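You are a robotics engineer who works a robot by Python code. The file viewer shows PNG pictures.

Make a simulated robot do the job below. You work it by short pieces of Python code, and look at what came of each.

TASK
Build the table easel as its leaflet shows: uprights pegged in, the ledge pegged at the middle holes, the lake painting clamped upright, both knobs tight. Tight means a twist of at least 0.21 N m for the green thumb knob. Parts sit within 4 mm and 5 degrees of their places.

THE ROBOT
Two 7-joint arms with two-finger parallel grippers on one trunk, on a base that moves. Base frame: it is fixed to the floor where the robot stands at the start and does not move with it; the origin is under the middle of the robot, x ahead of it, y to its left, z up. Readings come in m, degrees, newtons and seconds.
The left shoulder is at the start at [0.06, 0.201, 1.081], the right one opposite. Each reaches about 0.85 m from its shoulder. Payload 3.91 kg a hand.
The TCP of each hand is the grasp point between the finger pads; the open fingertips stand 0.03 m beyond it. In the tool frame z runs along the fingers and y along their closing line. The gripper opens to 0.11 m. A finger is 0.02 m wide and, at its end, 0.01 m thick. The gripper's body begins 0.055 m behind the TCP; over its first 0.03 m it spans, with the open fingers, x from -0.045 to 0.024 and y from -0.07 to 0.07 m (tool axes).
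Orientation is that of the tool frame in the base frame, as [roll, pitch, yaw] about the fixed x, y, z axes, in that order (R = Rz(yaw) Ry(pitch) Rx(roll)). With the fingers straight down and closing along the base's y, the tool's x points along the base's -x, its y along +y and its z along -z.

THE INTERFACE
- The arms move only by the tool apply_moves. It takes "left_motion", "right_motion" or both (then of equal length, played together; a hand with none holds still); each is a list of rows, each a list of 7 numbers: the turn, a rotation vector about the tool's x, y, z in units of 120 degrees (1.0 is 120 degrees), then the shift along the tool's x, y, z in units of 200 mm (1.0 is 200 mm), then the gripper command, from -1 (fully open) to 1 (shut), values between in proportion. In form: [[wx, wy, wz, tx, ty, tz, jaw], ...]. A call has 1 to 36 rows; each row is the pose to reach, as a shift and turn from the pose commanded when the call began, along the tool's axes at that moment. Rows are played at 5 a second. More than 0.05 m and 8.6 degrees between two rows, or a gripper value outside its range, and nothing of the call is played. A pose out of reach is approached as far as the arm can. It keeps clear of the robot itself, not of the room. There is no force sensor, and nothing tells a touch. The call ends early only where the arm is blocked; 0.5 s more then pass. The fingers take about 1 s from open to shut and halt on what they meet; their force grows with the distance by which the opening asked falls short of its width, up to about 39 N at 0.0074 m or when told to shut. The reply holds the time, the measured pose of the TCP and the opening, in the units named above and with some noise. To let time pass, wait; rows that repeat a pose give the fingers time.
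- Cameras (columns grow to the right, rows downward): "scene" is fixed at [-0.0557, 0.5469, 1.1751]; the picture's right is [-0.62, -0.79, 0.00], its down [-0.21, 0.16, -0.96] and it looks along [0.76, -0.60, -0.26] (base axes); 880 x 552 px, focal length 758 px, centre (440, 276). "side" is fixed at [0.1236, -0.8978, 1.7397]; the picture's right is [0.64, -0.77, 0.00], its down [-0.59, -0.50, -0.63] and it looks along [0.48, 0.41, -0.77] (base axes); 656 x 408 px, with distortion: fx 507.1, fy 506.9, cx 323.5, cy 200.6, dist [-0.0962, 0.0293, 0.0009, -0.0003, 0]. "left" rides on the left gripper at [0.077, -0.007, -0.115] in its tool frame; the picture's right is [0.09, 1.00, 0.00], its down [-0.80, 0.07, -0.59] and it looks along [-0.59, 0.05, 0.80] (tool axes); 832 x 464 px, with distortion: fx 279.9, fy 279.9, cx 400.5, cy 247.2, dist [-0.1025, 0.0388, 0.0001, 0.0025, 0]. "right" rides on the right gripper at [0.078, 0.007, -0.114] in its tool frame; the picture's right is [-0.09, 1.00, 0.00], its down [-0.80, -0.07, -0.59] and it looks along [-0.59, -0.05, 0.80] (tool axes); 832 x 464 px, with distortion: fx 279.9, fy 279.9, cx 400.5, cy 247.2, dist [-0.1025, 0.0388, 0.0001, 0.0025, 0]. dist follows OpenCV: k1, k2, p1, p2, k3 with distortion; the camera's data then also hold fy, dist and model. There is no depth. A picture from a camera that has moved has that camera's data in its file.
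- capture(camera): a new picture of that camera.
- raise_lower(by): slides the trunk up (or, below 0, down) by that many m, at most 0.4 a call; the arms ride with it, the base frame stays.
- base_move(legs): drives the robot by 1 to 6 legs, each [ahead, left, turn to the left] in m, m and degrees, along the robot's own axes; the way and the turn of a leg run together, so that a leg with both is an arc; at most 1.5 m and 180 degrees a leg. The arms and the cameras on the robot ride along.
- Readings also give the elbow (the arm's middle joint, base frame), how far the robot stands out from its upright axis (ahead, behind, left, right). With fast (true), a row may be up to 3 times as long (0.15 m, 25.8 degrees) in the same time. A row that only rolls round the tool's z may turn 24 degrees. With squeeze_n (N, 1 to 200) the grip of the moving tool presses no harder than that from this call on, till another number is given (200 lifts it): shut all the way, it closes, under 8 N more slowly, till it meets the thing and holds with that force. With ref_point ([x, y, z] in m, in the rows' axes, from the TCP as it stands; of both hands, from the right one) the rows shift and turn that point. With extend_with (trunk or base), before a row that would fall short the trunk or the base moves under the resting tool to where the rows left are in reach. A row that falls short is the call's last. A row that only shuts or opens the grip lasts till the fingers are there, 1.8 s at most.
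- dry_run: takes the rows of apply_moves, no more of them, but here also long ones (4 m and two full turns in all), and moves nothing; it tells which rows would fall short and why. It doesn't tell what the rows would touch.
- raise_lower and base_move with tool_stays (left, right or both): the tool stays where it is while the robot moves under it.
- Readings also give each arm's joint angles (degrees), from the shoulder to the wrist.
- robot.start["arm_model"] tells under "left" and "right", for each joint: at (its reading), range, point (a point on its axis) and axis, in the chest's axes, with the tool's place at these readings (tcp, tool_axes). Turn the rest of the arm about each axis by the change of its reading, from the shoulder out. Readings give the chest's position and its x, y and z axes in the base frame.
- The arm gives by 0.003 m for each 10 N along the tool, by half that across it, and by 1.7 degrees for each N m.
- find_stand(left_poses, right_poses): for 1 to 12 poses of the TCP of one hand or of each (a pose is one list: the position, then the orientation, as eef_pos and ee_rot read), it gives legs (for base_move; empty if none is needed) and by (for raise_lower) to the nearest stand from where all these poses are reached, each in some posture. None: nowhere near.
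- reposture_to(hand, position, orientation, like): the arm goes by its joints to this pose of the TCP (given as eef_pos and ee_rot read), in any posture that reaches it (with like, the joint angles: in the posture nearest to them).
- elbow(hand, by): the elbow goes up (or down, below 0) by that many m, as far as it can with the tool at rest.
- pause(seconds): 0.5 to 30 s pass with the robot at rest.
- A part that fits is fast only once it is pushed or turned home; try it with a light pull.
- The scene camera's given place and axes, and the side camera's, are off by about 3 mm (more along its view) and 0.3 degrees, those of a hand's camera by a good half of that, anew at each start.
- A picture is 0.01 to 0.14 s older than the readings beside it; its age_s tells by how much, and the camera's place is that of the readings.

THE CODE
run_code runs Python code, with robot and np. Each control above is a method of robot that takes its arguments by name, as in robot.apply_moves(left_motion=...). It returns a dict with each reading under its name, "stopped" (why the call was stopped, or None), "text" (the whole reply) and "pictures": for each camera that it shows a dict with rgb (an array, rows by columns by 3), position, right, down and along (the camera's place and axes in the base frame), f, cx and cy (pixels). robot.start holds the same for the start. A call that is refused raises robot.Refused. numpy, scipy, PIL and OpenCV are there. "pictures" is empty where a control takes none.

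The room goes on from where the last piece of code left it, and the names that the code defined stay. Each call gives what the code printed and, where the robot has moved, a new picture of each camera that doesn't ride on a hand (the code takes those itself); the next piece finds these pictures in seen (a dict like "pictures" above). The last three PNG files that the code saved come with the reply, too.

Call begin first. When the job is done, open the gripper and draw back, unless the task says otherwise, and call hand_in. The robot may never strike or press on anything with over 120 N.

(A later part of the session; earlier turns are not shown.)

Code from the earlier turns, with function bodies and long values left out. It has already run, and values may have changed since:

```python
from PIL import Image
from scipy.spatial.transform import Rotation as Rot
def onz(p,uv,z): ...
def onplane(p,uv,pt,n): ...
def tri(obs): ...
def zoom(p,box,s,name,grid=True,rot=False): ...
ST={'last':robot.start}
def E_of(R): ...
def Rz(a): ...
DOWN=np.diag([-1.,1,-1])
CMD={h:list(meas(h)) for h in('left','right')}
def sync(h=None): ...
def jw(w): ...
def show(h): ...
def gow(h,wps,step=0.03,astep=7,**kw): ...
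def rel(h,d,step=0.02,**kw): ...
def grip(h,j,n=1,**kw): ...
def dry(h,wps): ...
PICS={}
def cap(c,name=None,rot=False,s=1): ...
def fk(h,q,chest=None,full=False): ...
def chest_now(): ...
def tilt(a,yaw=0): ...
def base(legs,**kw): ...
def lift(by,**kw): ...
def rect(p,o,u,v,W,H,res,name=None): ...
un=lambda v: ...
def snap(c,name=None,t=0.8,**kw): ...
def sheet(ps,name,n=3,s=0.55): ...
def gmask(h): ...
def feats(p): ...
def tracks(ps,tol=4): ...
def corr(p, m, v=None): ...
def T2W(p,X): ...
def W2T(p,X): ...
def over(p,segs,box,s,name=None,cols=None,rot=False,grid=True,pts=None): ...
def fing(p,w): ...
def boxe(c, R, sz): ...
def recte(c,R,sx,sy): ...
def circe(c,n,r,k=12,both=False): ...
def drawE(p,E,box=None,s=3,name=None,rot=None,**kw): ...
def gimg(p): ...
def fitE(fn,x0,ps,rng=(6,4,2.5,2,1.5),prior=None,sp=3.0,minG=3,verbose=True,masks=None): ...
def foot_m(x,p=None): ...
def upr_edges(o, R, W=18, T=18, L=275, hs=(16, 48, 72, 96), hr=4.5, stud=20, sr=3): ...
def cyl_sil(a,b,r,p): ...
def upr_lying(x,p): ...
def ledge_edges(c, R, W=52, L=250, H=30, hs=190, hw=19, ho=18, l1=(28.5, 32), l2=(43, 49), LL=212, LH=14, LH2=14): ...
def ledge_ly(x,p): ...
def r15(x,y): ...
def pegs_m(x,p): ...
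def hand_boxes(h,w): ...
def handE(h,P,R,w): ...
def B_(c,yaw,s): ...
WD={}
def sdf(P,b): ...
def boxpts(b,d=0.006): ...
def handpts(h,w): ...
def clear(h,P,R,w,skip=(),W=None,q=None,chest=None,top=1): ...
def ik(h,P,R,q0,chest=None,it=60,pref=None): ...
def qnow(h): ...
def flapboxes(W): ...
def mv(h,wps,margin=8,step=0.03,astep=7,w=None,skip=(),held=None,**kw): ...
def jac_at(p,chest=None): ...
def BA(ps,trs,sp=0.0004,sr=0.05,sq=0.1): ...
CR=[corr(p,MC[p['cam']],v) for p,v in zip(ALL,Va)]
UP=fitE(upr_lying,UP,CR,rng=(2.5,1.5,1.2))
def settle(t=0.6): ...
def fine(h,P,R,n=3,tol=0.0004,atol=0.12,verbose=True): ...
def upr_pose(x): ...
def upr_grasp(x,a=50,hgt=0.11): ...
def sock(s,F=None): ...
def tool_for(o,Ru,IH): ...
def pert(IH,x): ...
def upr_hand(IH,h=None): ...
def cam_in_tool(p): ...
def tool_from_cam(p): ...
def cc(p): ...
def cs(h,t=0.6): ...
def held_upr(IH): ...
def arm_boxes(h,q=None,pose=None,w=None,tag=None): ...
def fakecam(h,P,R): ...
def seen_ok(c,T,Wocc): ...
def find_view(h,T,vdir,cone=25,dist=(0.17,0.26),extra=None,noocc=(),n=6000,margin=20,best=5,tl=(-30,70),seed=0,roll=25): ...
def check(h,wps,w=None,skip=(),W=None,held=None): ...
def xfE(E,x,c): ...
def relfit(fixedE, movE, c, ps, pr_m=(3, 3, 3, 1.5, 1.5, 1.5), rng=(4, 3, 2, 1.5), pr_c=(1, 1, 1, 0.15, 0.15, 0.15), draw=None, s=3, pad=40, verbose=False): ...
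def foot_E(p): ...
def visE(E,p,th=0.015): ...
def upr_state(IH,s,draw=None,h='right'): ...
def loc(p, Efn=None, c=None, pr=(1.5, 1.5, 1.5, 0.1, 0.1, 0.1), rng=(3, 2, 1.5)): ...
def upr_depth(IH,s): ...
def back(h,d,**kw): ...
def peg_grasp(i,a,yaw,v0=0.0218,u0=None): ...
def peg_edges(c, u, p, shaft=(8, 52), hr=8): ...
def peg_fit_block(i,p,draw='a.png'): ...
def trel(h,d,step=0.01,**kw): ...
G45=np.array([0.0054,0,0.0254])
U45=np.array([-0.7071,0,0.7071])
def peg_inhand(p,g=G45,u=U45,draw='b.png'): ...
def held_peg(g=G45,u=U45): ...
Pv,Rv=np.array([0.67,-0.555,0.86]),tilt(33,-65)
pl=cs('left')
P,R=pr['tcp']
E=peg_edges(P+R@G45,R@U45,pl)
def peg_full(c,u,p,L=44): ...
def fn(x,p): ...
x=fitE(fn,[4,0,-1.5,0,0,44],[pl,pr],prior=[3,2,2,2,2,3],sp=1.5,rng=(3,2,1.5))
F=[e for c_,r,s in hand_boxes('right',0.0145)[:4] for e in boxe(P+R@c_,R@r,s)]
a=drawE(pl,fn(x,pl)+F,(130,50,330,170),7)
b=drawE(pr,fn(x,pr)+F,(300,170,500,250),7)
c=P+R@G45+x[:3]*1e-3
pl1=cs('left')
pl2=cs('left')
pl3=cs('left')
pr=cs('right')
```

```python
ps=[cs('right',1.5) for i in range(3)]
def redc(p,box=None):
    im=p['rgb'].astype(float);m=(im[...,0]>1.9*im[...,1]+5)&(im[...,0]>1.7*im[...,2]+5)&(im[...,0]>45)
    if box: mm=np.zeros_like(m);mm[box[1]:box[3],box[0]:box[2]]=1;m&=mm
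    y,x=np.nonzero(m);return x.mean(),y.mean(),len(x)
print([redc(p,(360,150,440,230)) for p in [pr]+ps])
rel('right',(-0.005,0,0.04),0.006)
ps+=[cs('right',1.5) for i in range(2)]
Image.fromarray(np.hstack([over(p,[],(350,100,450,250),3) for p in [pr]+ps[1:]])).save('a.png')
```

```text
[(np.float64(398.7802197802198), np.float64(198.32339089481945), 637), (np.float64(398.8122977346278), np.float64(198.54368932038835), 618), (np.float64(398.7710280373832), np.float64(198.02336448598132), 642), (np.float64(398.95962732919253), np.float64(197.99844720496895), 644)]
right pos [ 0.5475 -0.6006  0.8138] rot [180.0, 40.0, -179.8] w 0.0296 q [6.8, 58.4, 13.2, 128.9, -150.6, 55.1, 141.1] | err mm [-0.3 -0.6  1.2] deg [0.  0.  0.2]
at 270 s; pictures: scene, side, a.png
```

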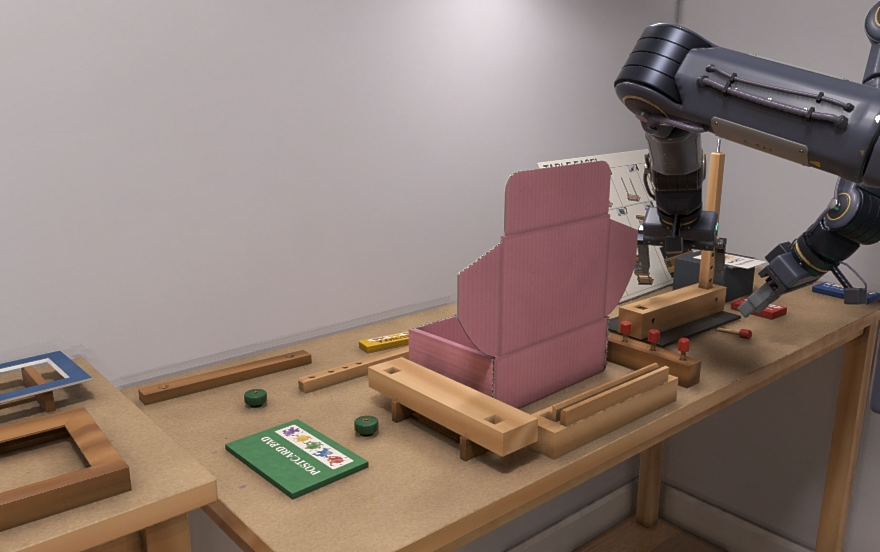

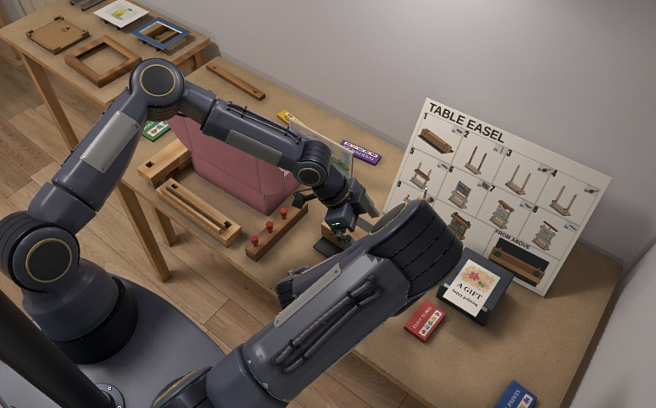

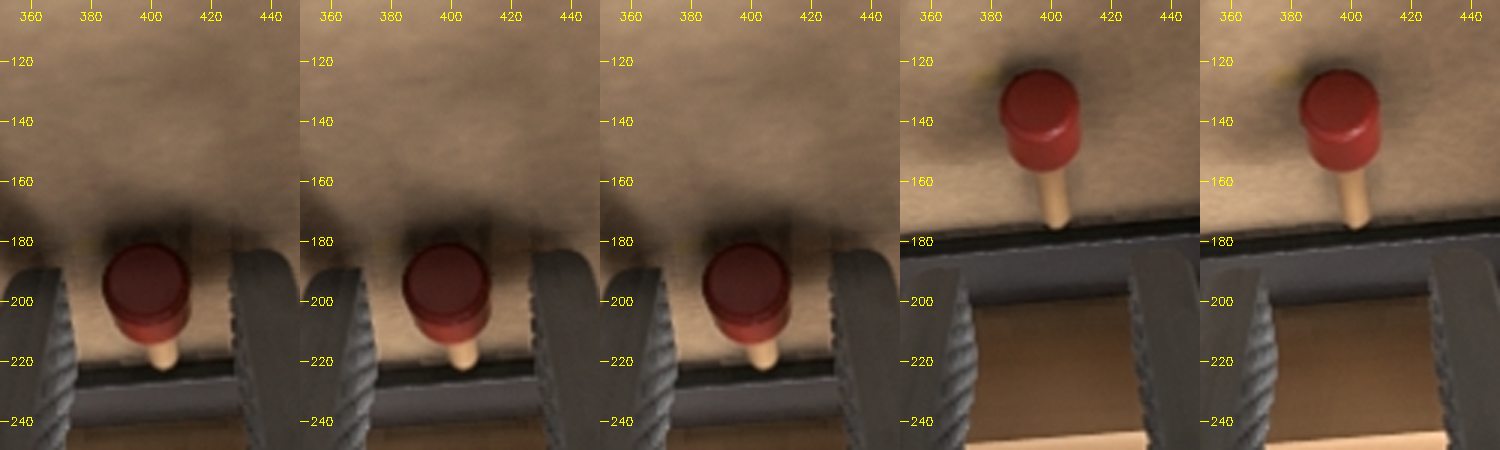

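```python
WD['lp3']=B_((0.59,-0.601,0.749),0,(0.062,0.016,0.016))
LPARK=[((0.62,-0.50,0.95),tilt(25,-55)),((0.45,-0.35,1.05),tilt(10,-30)),((0.40,-0.15,1.05),tilt(0,-20))]
mv('left',LPARK,margin=15)
Pg,Rg=peg_grasp(2,45,-88);pre=Pg-Rg[:,2]*0.03
mv('right',[((0.55,-0.58,0.87),tilt(25,0)),((0.57,-0.50,0.88),tilt(-10,-40)),((0.61,-0.44,0.85),tilt(-40,-80)),(pre,Rg)],margin=8)
p=cs('right');c=peg_fit_block(2,p);print(c,W2T(p,c))
```

```text
check left [(37.3, 'rightH5'), (40.2, 'flap4'), (43.9, 'lid/arm'), (48.9, 'flap5')] ikerr 0.0 lim 28 q [ 41.  -7.  27. 121. -19.  61. -26.]
left pos [ 0.399  -0.1476  1.0522] rot [-179.9, 0.3, 160.2] w 0.1094 q [36.3, -7.5, 21.7, 121.2, -18.6, 61.6, -26.9] | err mm [-1.   2.4  2.2] deg [-0.2  -0.25  0.2 ]
check right [(15.6, 'peg2'), (21.7, 'peg1'), (30.3, 'pegblock'), (37.2, 'lp3')] ikerr 0.0002 lim 20 q [ 11.  74.  33.  80. -14.  31. 100.]
right pos [ 0.628  -0.3999  0.8311] rot [-180.0, -44.9, 91.8] w 0.0296 q [11.0, 73.6, 33.0, 81.0, -13.5, 30.0, 100.3] | err mm [-1.1 -1.2 -0.9] deg [-0.1 -0.  -0.2]
fit [-0.57 -1.47 -0.02] n 60 med 0.73 sd [0.18 0.23 0.3 ]
[ 0.627  -0.3572  0.7966] [[0.0065 0.0009 0.0546]]
at 279 s; pictures: scene, side, a.png
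```

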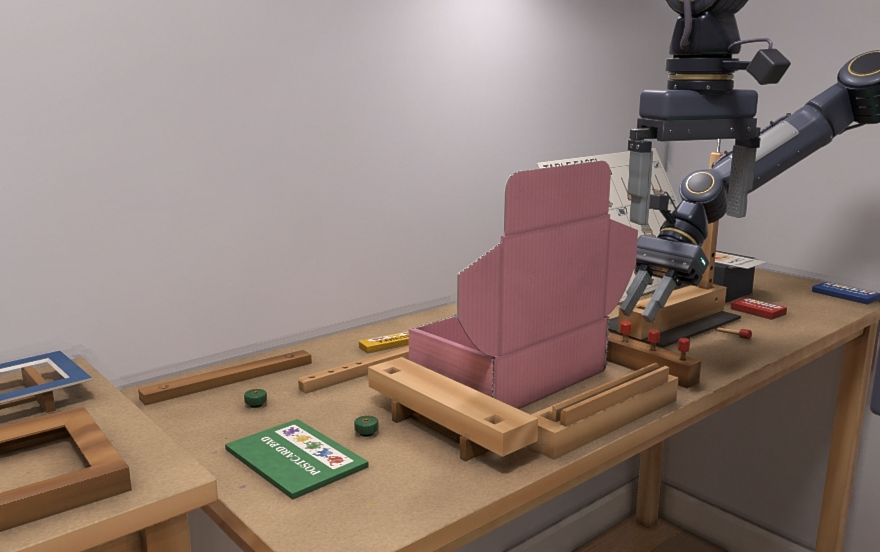

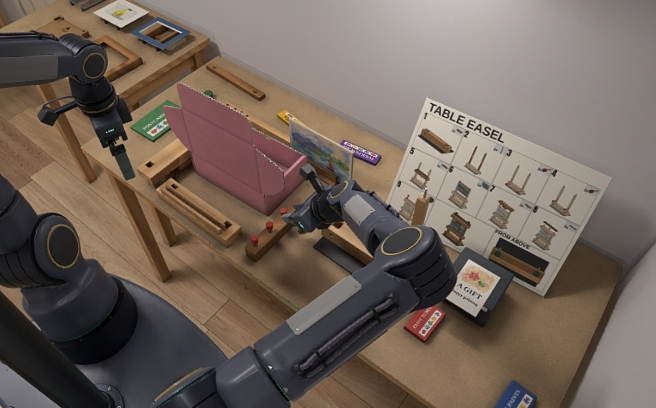

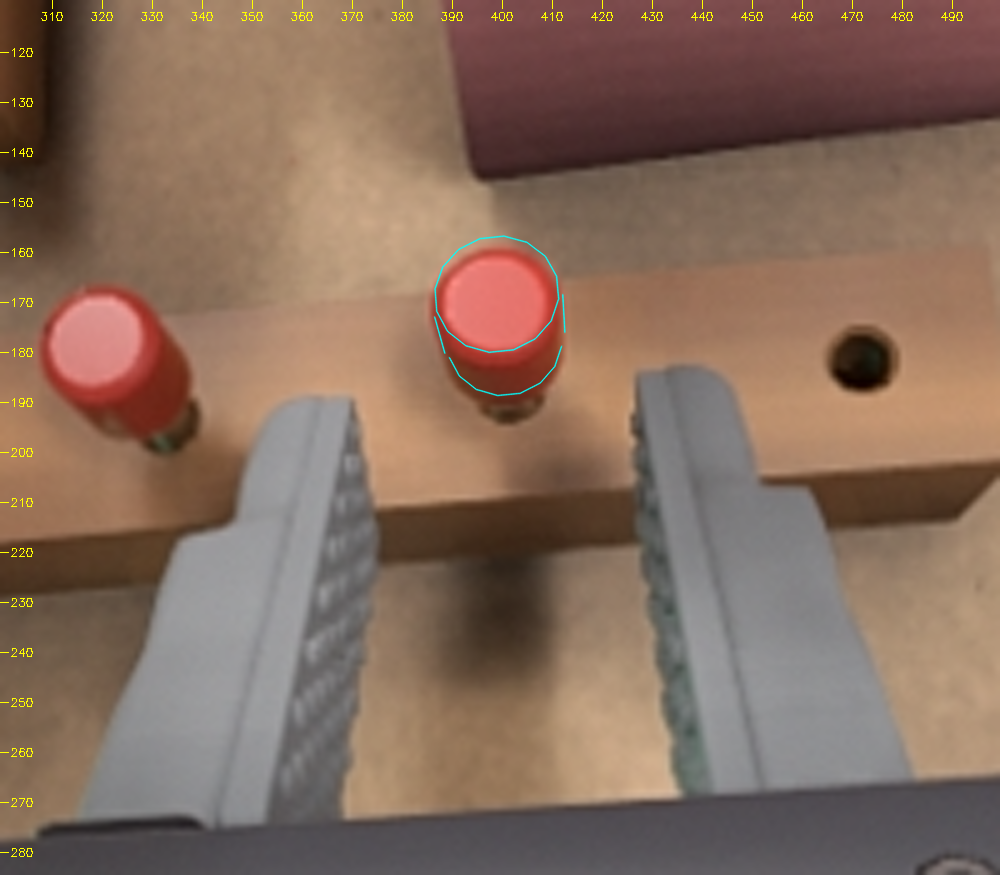

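```python
def peg_edges(c,u,p,shaft=(8,52),hr=8):
    k=1e-3;E=cyl_sil(c-u*6*k,c+u*6*k,hr*k,p)
    v=p['position']-c;al=v@u;v=un(v-u*al);V=lambda a:[un(p['position']-a)]
    if al<-0.02:
        E+=[(a,b,V(a)) for a,b,n in circe(c-u*8*k,u,6.4*k,16,True)]
        E+=[(a,b,V(a)) for a,b,n in circe(c-u*6.7*k,u,7.9*k,16,True) if un((a+b)/2-c+u*6.7*k)@v<-0.2]
    else: E+=[(a,b,V(a)) for a,b,n in circe(c-u*7.5*k,u,7.3*k,16,True) if un((a+b)/2-c+u*7.5*k)@v>0.2]
    E+=[(a,b,V(a)) for a,b,n in circe(c+u*7.3*k,u,7.7*k,16,True) if un((a+b)/2-c-u*7.3*k)@v>0.2]
    if shaft:
        s0=shaft[0]
        if al<0: s0=max(s0,8+5*(-al)/np.linalg.norm(p['position']-c-u*al))
        if s0<shaft[1]-2: E+=cyl_sil(c+u*s0*k,c+u*shaft[1]*k,3.5*k,p)
    return E
c=peg_fit_block(2,p);print(W2T(p,c))
trel('right',W2T(p,c)[0]-G45+[0,0,0.0005],0.008)
p=cs('right');c=peg_fit_block(2,p);print(W2T(p,c))
grip('right',1,squeeze_n=30);settle();show('right')
WD.pop('peg2')
check('right',[(CMD['right'][0]+[0,0,0.037],None)])
rel('right',(0,0,0.037),0.005)
p=cs('right');peg_inhand(p)
```

```text
fit [-0.74 -2.87 -0.06] n 79 med 0.27 sd [0.12 0.18 0.29]
[[0.0055 0.0007 0.0536]]
right pos [ 0.6297 -0.3812  0.8119] rot [179.8, -44.9, 91.9] w 0.0296 q [8.9, 77.2, 32.1, 78.0, -13.4, 28.8, 100.0] | err mm [ 0.7 -2.9  0.1] deg [-0.1  -0.14 -0.24]
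fit [-1.   -2.15 -0.08] n 96 med 0.23 sd [0.09 0.15 0.29]
[[ 0.0059 -0.0011  0.0267]]
right pos [ 0.6294 -0.3809  0.8119] rot [-179.9, -45.0, 92.0] w 0.0142 q [9.0, 77.4, 32.3, 77.9, -13.3, 29.0, 99.8] | err mm [ 0.4 -2.6  0.1] deg [-0.    0.07  0.07]
right pos [ 0.6294 -0.3808  0.812 ] rot [-179.8, -45.0, 91.9] w 0.0142 q [8.9, 77.3, 32.2, 77.8, -13.3, 29.2, 99.9] | err mm [ 0.4 -2.5  0.2] deg [-0.    0.14  0.04]
check right [(12.8, 'flap1'), (17.9, 'flap2'), (19.8, 'pegblock'), (25.2, 'flap3')] ikerr 0.0002 lim 42 q [  8.  73.  33.  80. -12.  31. 102.]
right pos [ 0.6297 -0.3795  0.8483] rot [-179.9, -44.9, 91.9] w 0.0142 q [8.0, 72.9, 33.5, 79.9, -13.7, 30.7, 103.5] | err mm [ 0.7 -1.2 -0.5] deg [-0.1   0.07 -0.03]
fit [-0.46  0.46  0.68  1.01 -0.32] n 108 med 0.26 sd [0.47 0.1  0.92 0.48 0.92]
at 286 s; pictures: scene, side, a.png, b.png
```

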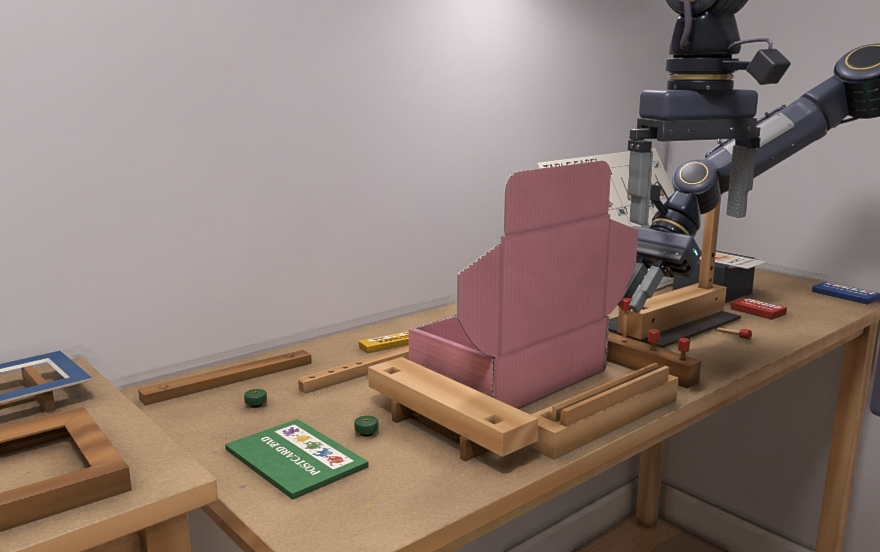

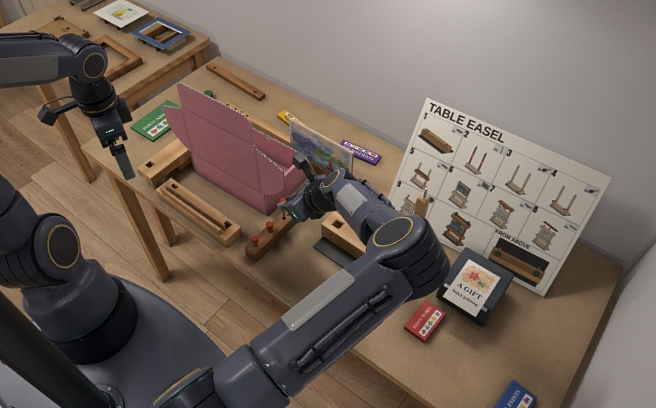

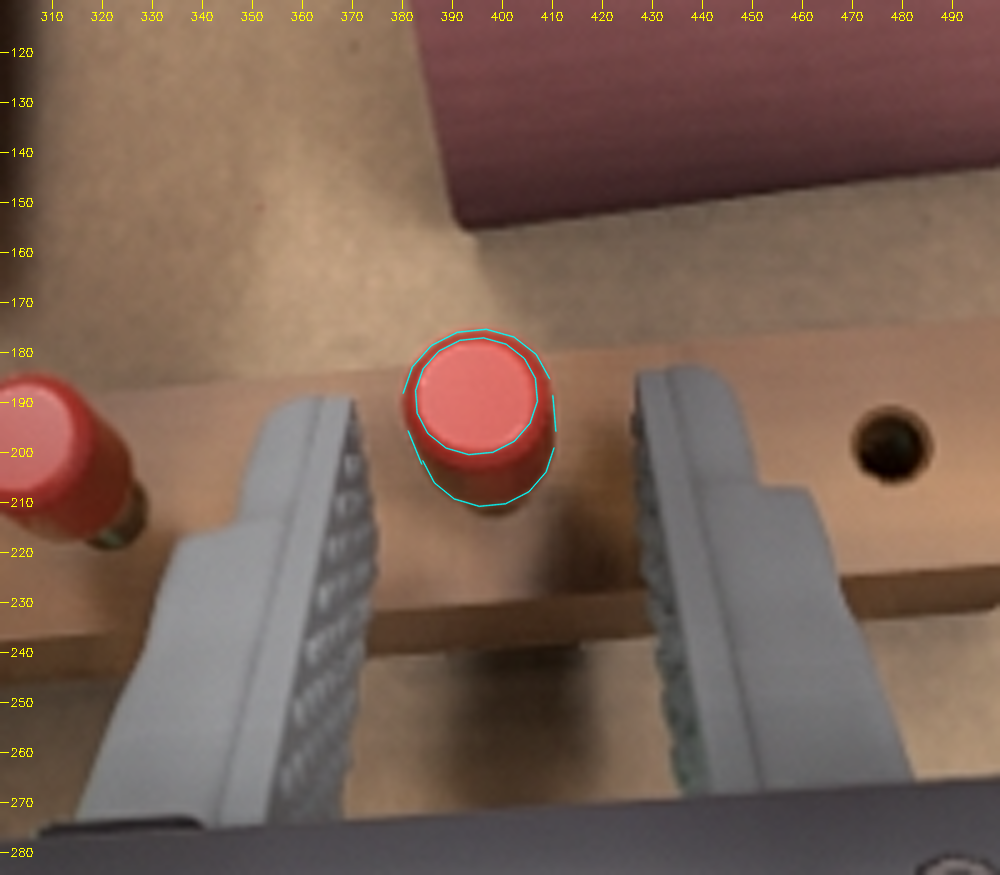

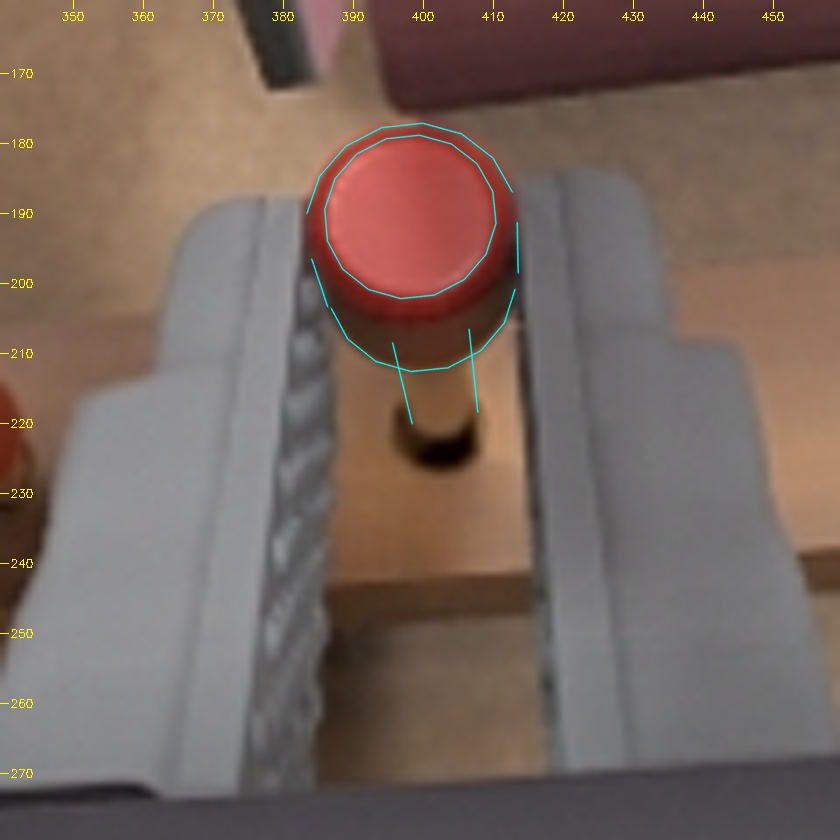

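```python
Rl=tilt(41,0);cl=np.array([0.565,-0.545,0.7495]);Pl=cl-Rl@G45
mv('right',[(CMD['right'][0]+[0,-0.002,0.006],None),(CMD['right'][0]+[0,-0.02,0.012],None),((0.61,-0.45,0.88),tilt(-40,-80)),((0.57,-0.50,0.90),tilt(-10,-40)),((0.55,-0.55,0.87),tilt(25,0)),(Pl+[0,0,0.02],Rl)],held=held_peg(),margin=3)
p=loc(cs('right'));print(p['tcp'][0])
rel('right',(0,0,0.776-p['tcp'][0][2]),0.005);settle();rel('right',(0,0,-0.003),0.001);settle();show('right')
grip('right',jw(0.021));settle(1.0);grip('right',jw(0.03));settle(1.5)
rel('right',(-0.005,0,0.05),0.006)
p=snap('right','a',rot=True,s=1.5)
WD['lp2']=B_((0.59,-0.545,0.749),0,(0.062,0.016,0.016))
```

```text
check right [(12.6, 'held/pegblock'), (13.6, 'flap1'), (14.0, 'held/flap2'), (15.1, 'flap2')] ikerr 0.0001 lim 18 q [  -7.   66.    8.  123. -146.   56.  149.]
right pos [ 0.5534 -0.5462  0.7923] rot [-179.6, 41.2, 179.9] w 0.0142 q [-6.8, 65.9, 9.1, 122.7, -144.7, 56.9, 148.0] | err mm [ 1.  -1.2  0.1] deg [-0.3  -0.2  -0.36]
[ 0.5536 -0.5449  0.7924]
right pos [ 0.5509 -0.547   0.7752] rot [-179.5, 41.0, -179.9] w 0.0142 q [-5.7, 68.9, 8.7, 121.3, -146.8, 58.1, 148.8] | err mm [-1.5 -2.  -0.6] deg [-0.38 -0.   -0.23]
right pos [ 0.553  -0.5463  0.7725] rot [-179.5, 41.0, -179.9] w 0.0142 q [-5.6, 69.6, 8.6, 120.9, -147.1, 58.3, 148.9] | err mm [ 0.6 -1.3 -0.3] deg [-0.38 -0.   -0.23]
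right pos [ 0.5512 -0.5462  0.7732] rot [-179.5, 41.0, -179.9] w 0.0142 q [-5.6, 69.5, 8.7, 121.1, -147.0, 58.4, 149.0] | err mm [-1.2 -1.2  0.4] deg [-0.38 -0.   -0.23]
right pos [ 0.551  -0.5463  0.7728] rot [-179.9, 41.1, -179.8] w 0.0207 q [-5.3, 69.6, 8.6, 121.2, -147.8, 58.4, 149.1] | err mm [-1.4 -1.3  0. ] deg [-0.08 -0.1   0.13]
right pos [ 0.5518 -0.5463  0.7741] rot [-179.9, 41.1, -179.8] w 0.0297 q [-5.3, 69.5, 8.6, 121.2, -147.7, 58.3, 149.0] | err mm [-0.6 -1.3  1.3] deg [-0.08 -0.1   0.13]
right pos [ 0.5467 -0.5475  0.8235] rot [-179.9, 41.1, -179.9] w 0.0297 q [-7.7, 60.4, 10.5, 126.1, -141.5, 55.5, 146.2] | err mm [-0.7 -2.5  0.7] deg [-0.08 -0.1   0.03]
at 302 s; pictures: scene, side, a.png
```

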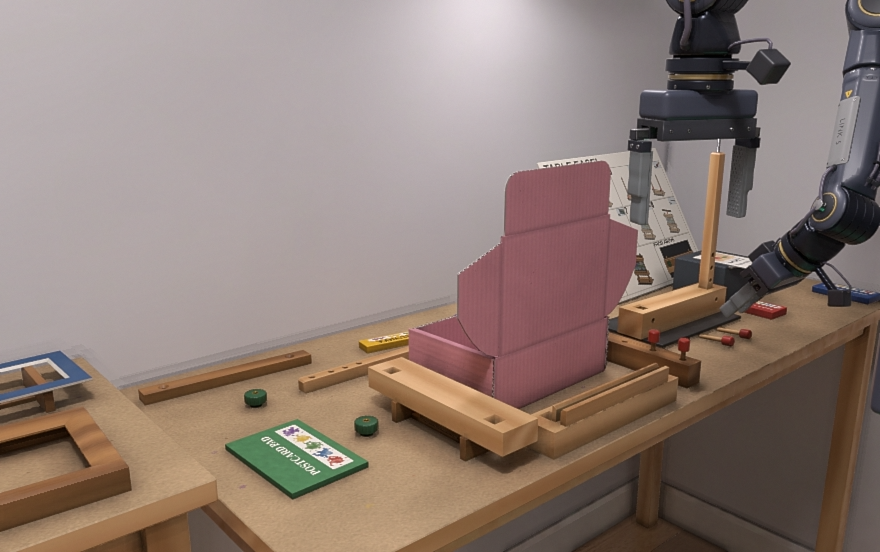

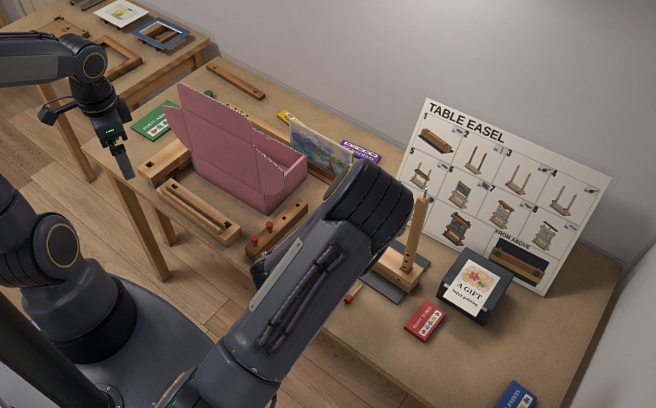

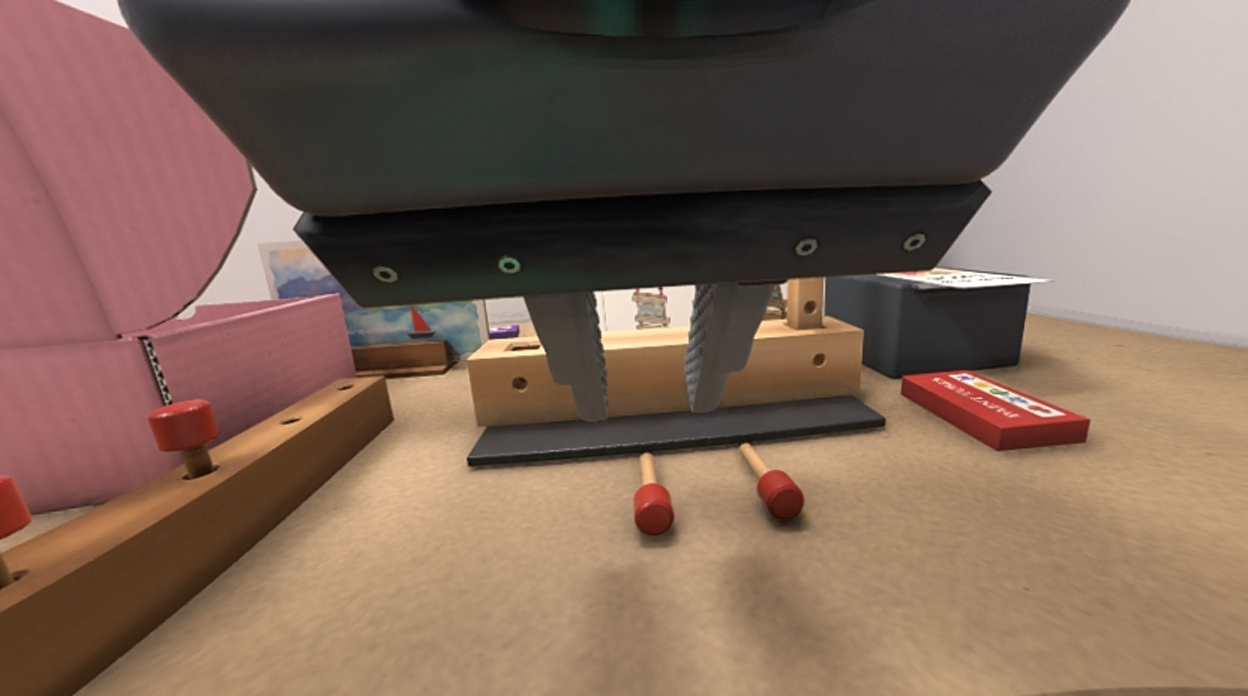

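```python
def bxy(): return np.array(ST['last']['robot x, y, heading'],float)
def tuck(h,via=()):
    b=bxy();s=1 if h=='left' else -1
    return mv(h,list(via)+[((b[0]+0.27,b[1]+s*0.30,1.13),DOWN)],margin=12)
def drive_to(x,y,th=0):
    b=bxy();d=Rz(-b[2])[:2,:2]@(np.array([x,y])-b[:2]);return base([[float(d[0]),float(d[1]),float(th-b[2])]])
tuck('right',[((0.52,-0.60,0.90),tilt(20,0)),((0.45,-0.72,1.02),tilt(5,0))]);tuck('left')
for k in('L1','L2','L3'): PICS[k]['cam']='left'
LL=[cc(PICS[k]) for k in('L1','L2','L3')]
print(tri([(LL[0],r15(755,342)),(LL[1],r15(767,528)),(LL[2],r15(608,582))]),tri([(LL[1],r15(1078,546)),(LL[2],r15(788,477))]))
print('base plate',onz(CR[6],[(831-(57/.55),463-(715-510)/.55),(831-(100/.55),463-(748-510)/.55)],0.28),bxy())
drive_to(0.10,-0.12)
```

```text
check right [(47.3, 'lp2'), (49.6, 'lp3'), (62.0, 'table'), (152.0, 'uR')] ikerr 0.0001 lim 24 q [ 16. -18.   9. 117. -17.  79.  -4.]
right pos [ 0.3671 -0.7759  1.1318] rot [179.9, 0.0, -180.0] w 0.0297 q [15.8, -18.7, 8.9, 116.6, -17.3, 79.7, -3.9] | err mm [-2.1 -0.4  1.8] deg [0.1 0.  0. ]
check left [(164.4, 'lid'), (185.6, 'flap5'), (194.2, 'flap4'), (254.8, 'rightA0/arm')] ikerr 0.0 lim 31 q [ 35. -19.  26. 117. -12.  77.  -8.]
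left pos [ 0.3683 -0.1761  1.1315] rot [-179.7, 0.3, 179.9] w 0.1094 q [38.2, -20.3, 27.5, 116.5, -10.4, 77.5, -10.7] | err mm [-0.9 -0.6  1.5] deg [-0.3 -0.3 -0.1]
(array([0.8349, 0.0687, 0.7613]), [[0.1, -0.4], [0.0, 0.7], [-0.2, -0.1]]) (array([ 0.8375, -0.2056,  0.76  ]), [[-0.1, 0.0], [0.0, -0.1]])
base plate [[-0.1087 -0.5805  0.28  ]
 [ 0.1138 -0.7166  0.28  ]] [ 0.0992 -0.4755  0.4   ]
None [0.1023, -0.1165, 0.5] [0.315, 0.287, 0.363, 0.365] [0.1042, -0.1178, 1.0805]
at 309 s; pictures: scene, side
```

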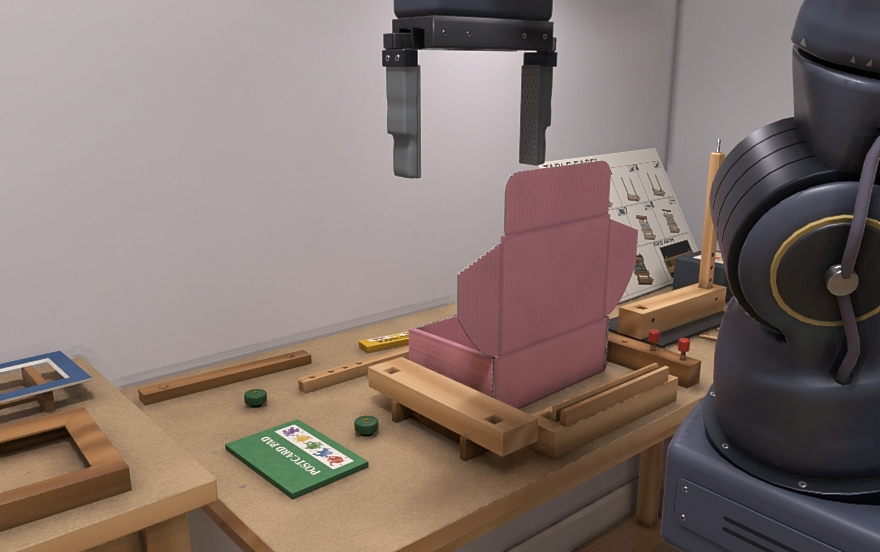

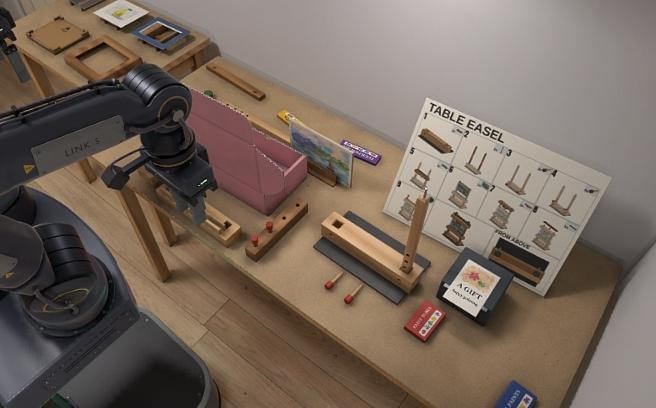

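```python
print(tri([(seen['scene'],(683,441)),(seen['side'],(40,193))]))
for z in(0.8,0.86,0.92): print(z,onz(seen['side'],[(40,192),(70,207),(100,250),(122,300),(100,340),(10,400)],z)-np.r_[bxy()[:2],0])
print(onz(seen['side'],[(150,308),(200,360),(212,400)],0.25)-np.r_[bxy()[:2],0])
print(onplane(seen['scene'],[(667,445),(665,530),(700,410)],(0,0.10,0),(0,1,0))-np.r_[bxy()[:2],0])
zoom(seen['side'],(0,150,260,408),4,'a.png')
print(robot.find_stand(left_poses=[[0.835,-0.05,0.78]+list(E_of(tilt(0,-90))),[0.835,-0.05,0.9]+list(E_of(tilt(0,-90)))])['text'])
```

```text
(array([0.2596, 0.0522, 0.888 ]), [[-2.6, -2.0], [-0.4, 1.0]])
0.8 [[ 0.1755  0.2719  0.8   ]
 [ 0.1992  0.1692  0.8   ]
 [ 0.175   0.0052  0.8   ]
 [ 0.1319 -0.1379  0.8   ]
 [ 0.048  -0.1777  0.8   ]
 [-0.1384 -0.1481  0.8   ]]
0.86 [[ 0.1656  0.2047  0.86  ]
 [ 0.1878  0.1085  0.86  ]
 [ 0.1652 -0.045   0.86  ]
 [ 0.1249 -0.179   0.86  ]
 [ 0.0463 -0.2163  0.86  ]
 [-0.1282 -0.1886  0.86  ]]
0.92 [[ 0.1558  0.1374  0.92  ]
 [ 0.1765  0.0478  0.92  ]
 [ 0.1554 -0.0953  0.92  ]
 [ 0.1178 -0.2201  0.92  ]
 [ 0.0446 -0.2548  0.92  ]
 [-0.118  -0.229   0.92  ]]
[[ 0.2401  0.1433  0.25  ]
 [ 0.2294 -0.115   0.25  ]
 [ 0.1703 -0.233   0.25  ]]
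[[0.1375 0.2165 0.9066]
 [0.1328 0.2165 0.8372]
 [0.1135 0.2165 0.9437]]
legs: [[0.225, 0.0, 0.0]]
by: 0.0
at 309 s; pictures: scene, side, a.png
```

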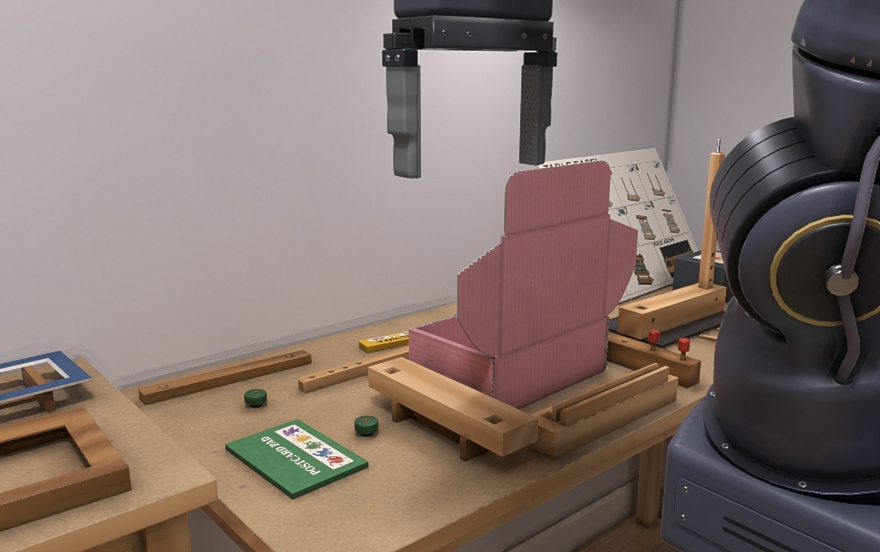

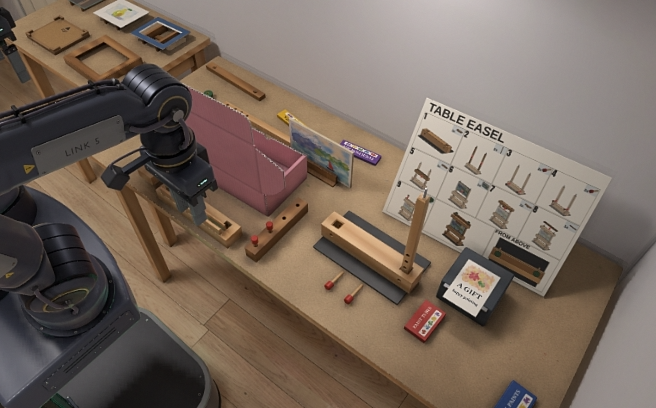

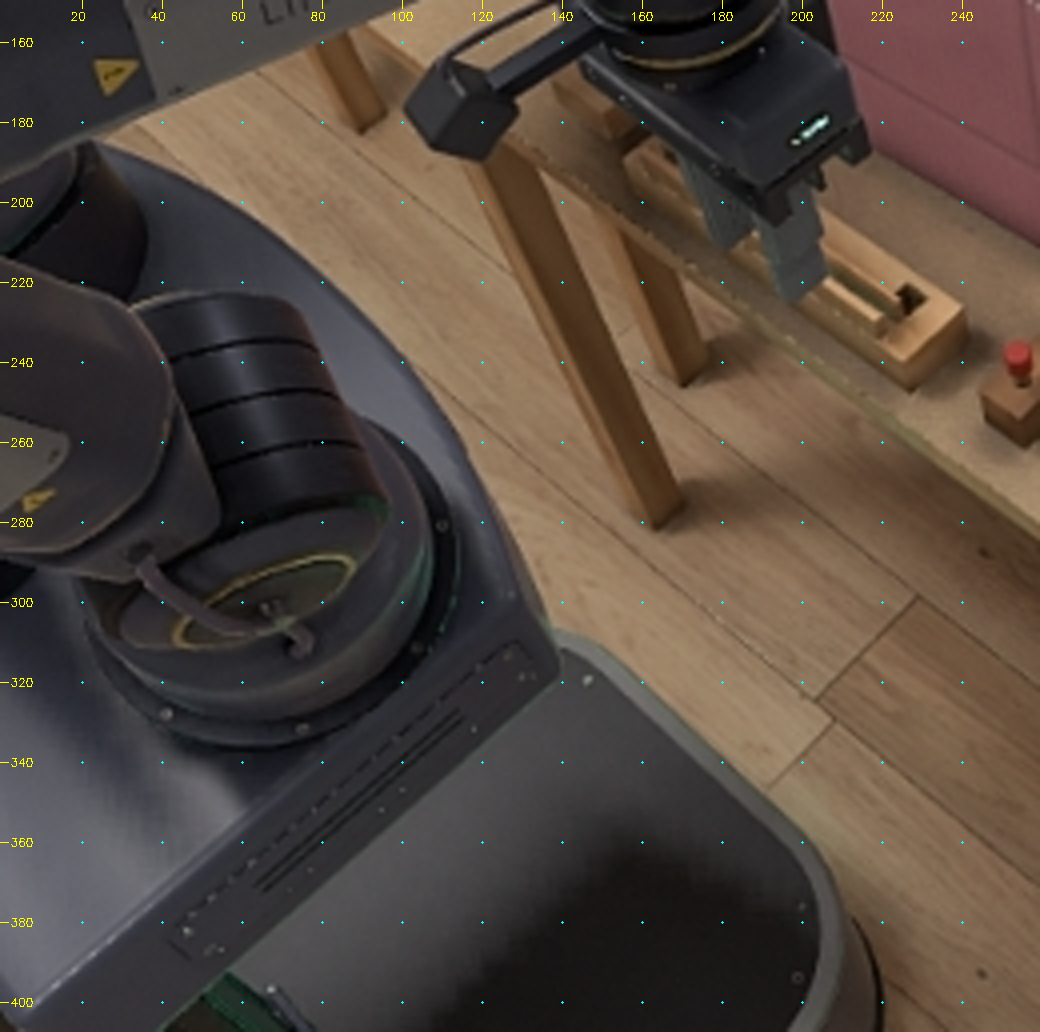

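```python
drive_to(0.25,-0.12)
WD['upr2']=B_((0.836,-0.06,0.751),0.6,(0.018,0.298,0.018))
WD['topbar']=B_((0.935,0.148,0.749),-1.5,(0.028,0.25,0.014))
mv('left',[((0.72,0.12,1.0),tilt(0,-20)),((0.82,0.06,0.90),tilt(0,-60))],margin=15)
Q1=cs('left')
mv('left',[((0.83,-0.02,0.88),tilt(0,-89))],margin=15)
Q2=cs('left')
sheet([Q1,Q2],'a.png',1,1.3)
```

```text
None [0.2514, -0.1187, -0.1] [0.315, 0.287, 0.364, 0.364] [0.2536, -0.1227, 1.0815]
check left [(73.6, 'clamp'), (75.8, 'pink'), (91.6, 'flap4'), (98.4, 'flap5')] ikerr 0.0 lim 36 q [ 18.  57.  36.  77. -56.  68. -25.]
left pos [0.8192 0.06   0.8998] rot [180.0, 0.0, 119.9] w 0.1094 q [17.3, 56.1, 34.9, 77.8, -54.5, 66.8, -25.8] | err mm [-0.8  0.  -0.2] deg [ 0.  -0.  -0.1]
check left [(28.0, 'pink'), (56.9, 'clamp'), (98.5, 'upr2')] ikerr 0.0 lim 46 q [ 10.  65.  38.  72. -59.  69. -46.]
left pos [ 0.83   -0.019   0.8821] rot [-179.9, 0.2, 91.1] w 0.1094 q [10.2, 64.6, 38.0, 72.5, -59.3, 69.1, -46.3] | err mm [0.  1.  2.1] deg [-0.2  0.1  0.1]
at 317 s; pictures: scene, side, a.png
```

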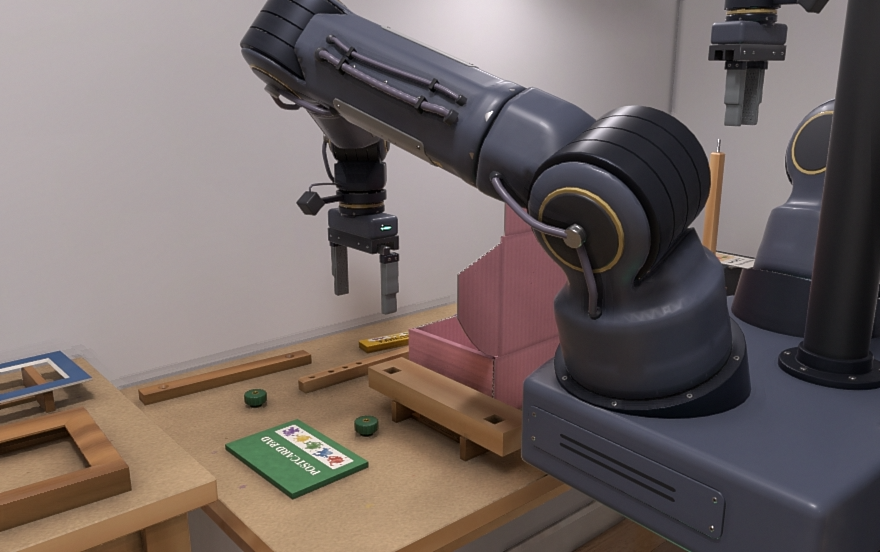

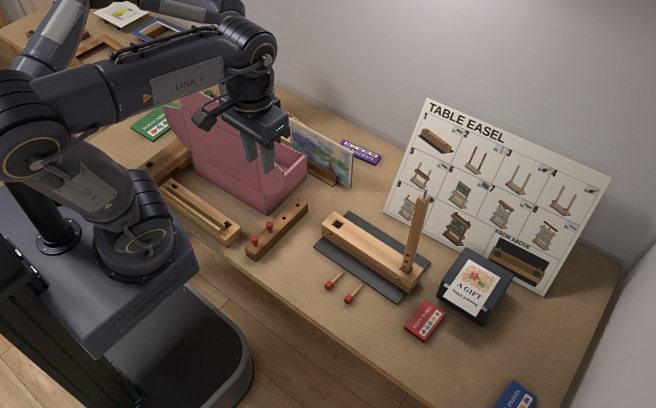

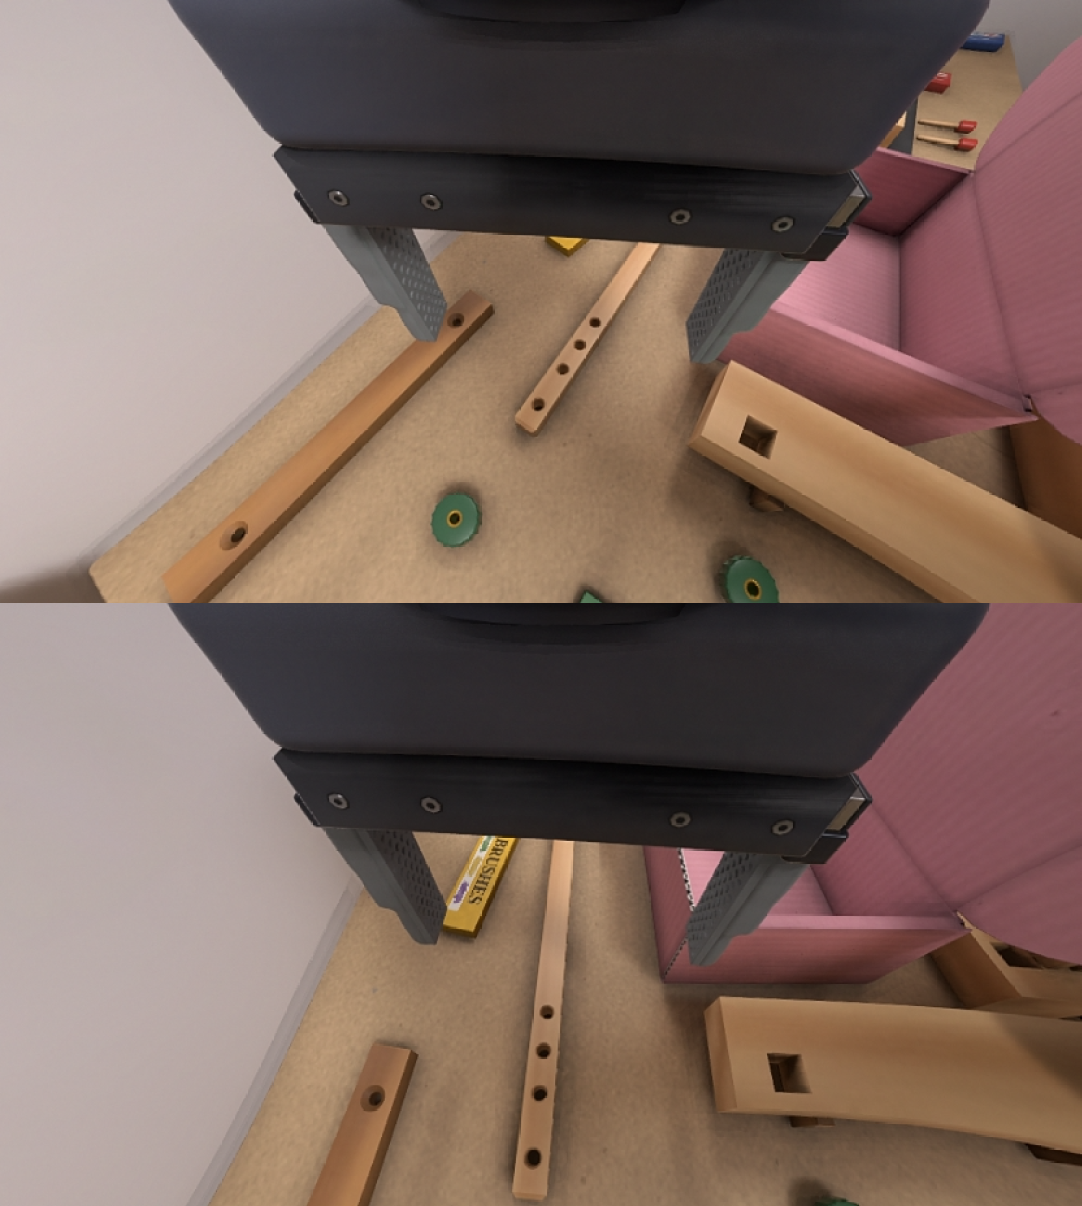

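```python
U2=UP.copy();U2[[0,1,2,3]]=[835,85,759,180.6];U2[4:11]=[18,18,276,16.2,48.2,72.2,96.2]
U2=fitE(upr_lying,U2,[Q1,Q2],prior=[5,5,3,3]+[0.01]*10,rng=(6,4,3,2))
a=drawE(Q2,upr_lying(U2,Q2),(300,0,520,290),3);b=drawE(Q1,upr_lying(U2,Q1),(280,0,500,290),3);Image.fromarray(np.hstack([a,b])).save('a.png')
o,Ru=upr_pose(U2);Pg=o+Ru[:,2]*0.135;Pg[2]=0.7745;Rg=tilt(0,U2[3]-270);print(Pg)
grip('left',jw(0.04))
mv('left',[(Pg+[0,0,0.04],Rg),(Pg+[0,0,0.015],Rg)],margin=5)
p=cs('left');x=fitE(upr_lying,U2,[p],prior=[3,3,0.3,1]+[0.01]*10);o,Ru=upr_pose(x);print(W2T(p,o+Ru[:,2]*0.135))
drawE(p,upr_lying(x,p),(250,0,550,290),3,'b.png');
```

```text
fit [837.54  84.68 756.15 181.91  18.    18.   276.    16.2   48.2   72.2   96.2    4.21  20.11   2.97] n 477 med 0.21 sd [0.11 0.13 0.44 0.05 0.01 0.01 0.01 0.01 0.01 0.01 0.01 0.01 0.01 0.01]
[ 0.842  -0.0502  0.7745]
left pos [ 0.8295 -0.0195  0.8821] rot [-179.8, -0.4, 91.2] w 0.0404 q [9.9, 64.6, 37.7, 72.5, -59.4, 69.3, -45.9] | err mm [-0.5  0.5  2.1] deg [0.4  0.21 0.2 ]
check left [(4.8, 'upr2'), (17.5, 'table'), (23.0, 'pink'), (71.1, 'clamp')] ikerr 0.0002 lim 41 q [  7.  77.  34.  64. -63.  63. -44.]
Traceback (most recent call last):
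  File "code55", line 7, in <module>
    mv('left',[(Pg+[0,0,0.04],Rg),(Pg+[0,0,0.015],Rg)],margin=5)
    ~~^^^^^^^^^^^^^^^^^^^^^^^^^^^^^^^^^^^^^^^^^^^^^^^^^^^^^^^^^^
  File "code25", line 4, in mv
    if d<margin: raise RuntimeError('too close %s'%d)
                 ^^^^^^^^^^^^^^^^^^^^^^^^^^^^^^^^^^^^
RuntimeError: too close 4.8
at 319 s; pictures: scene, side, a.png
```

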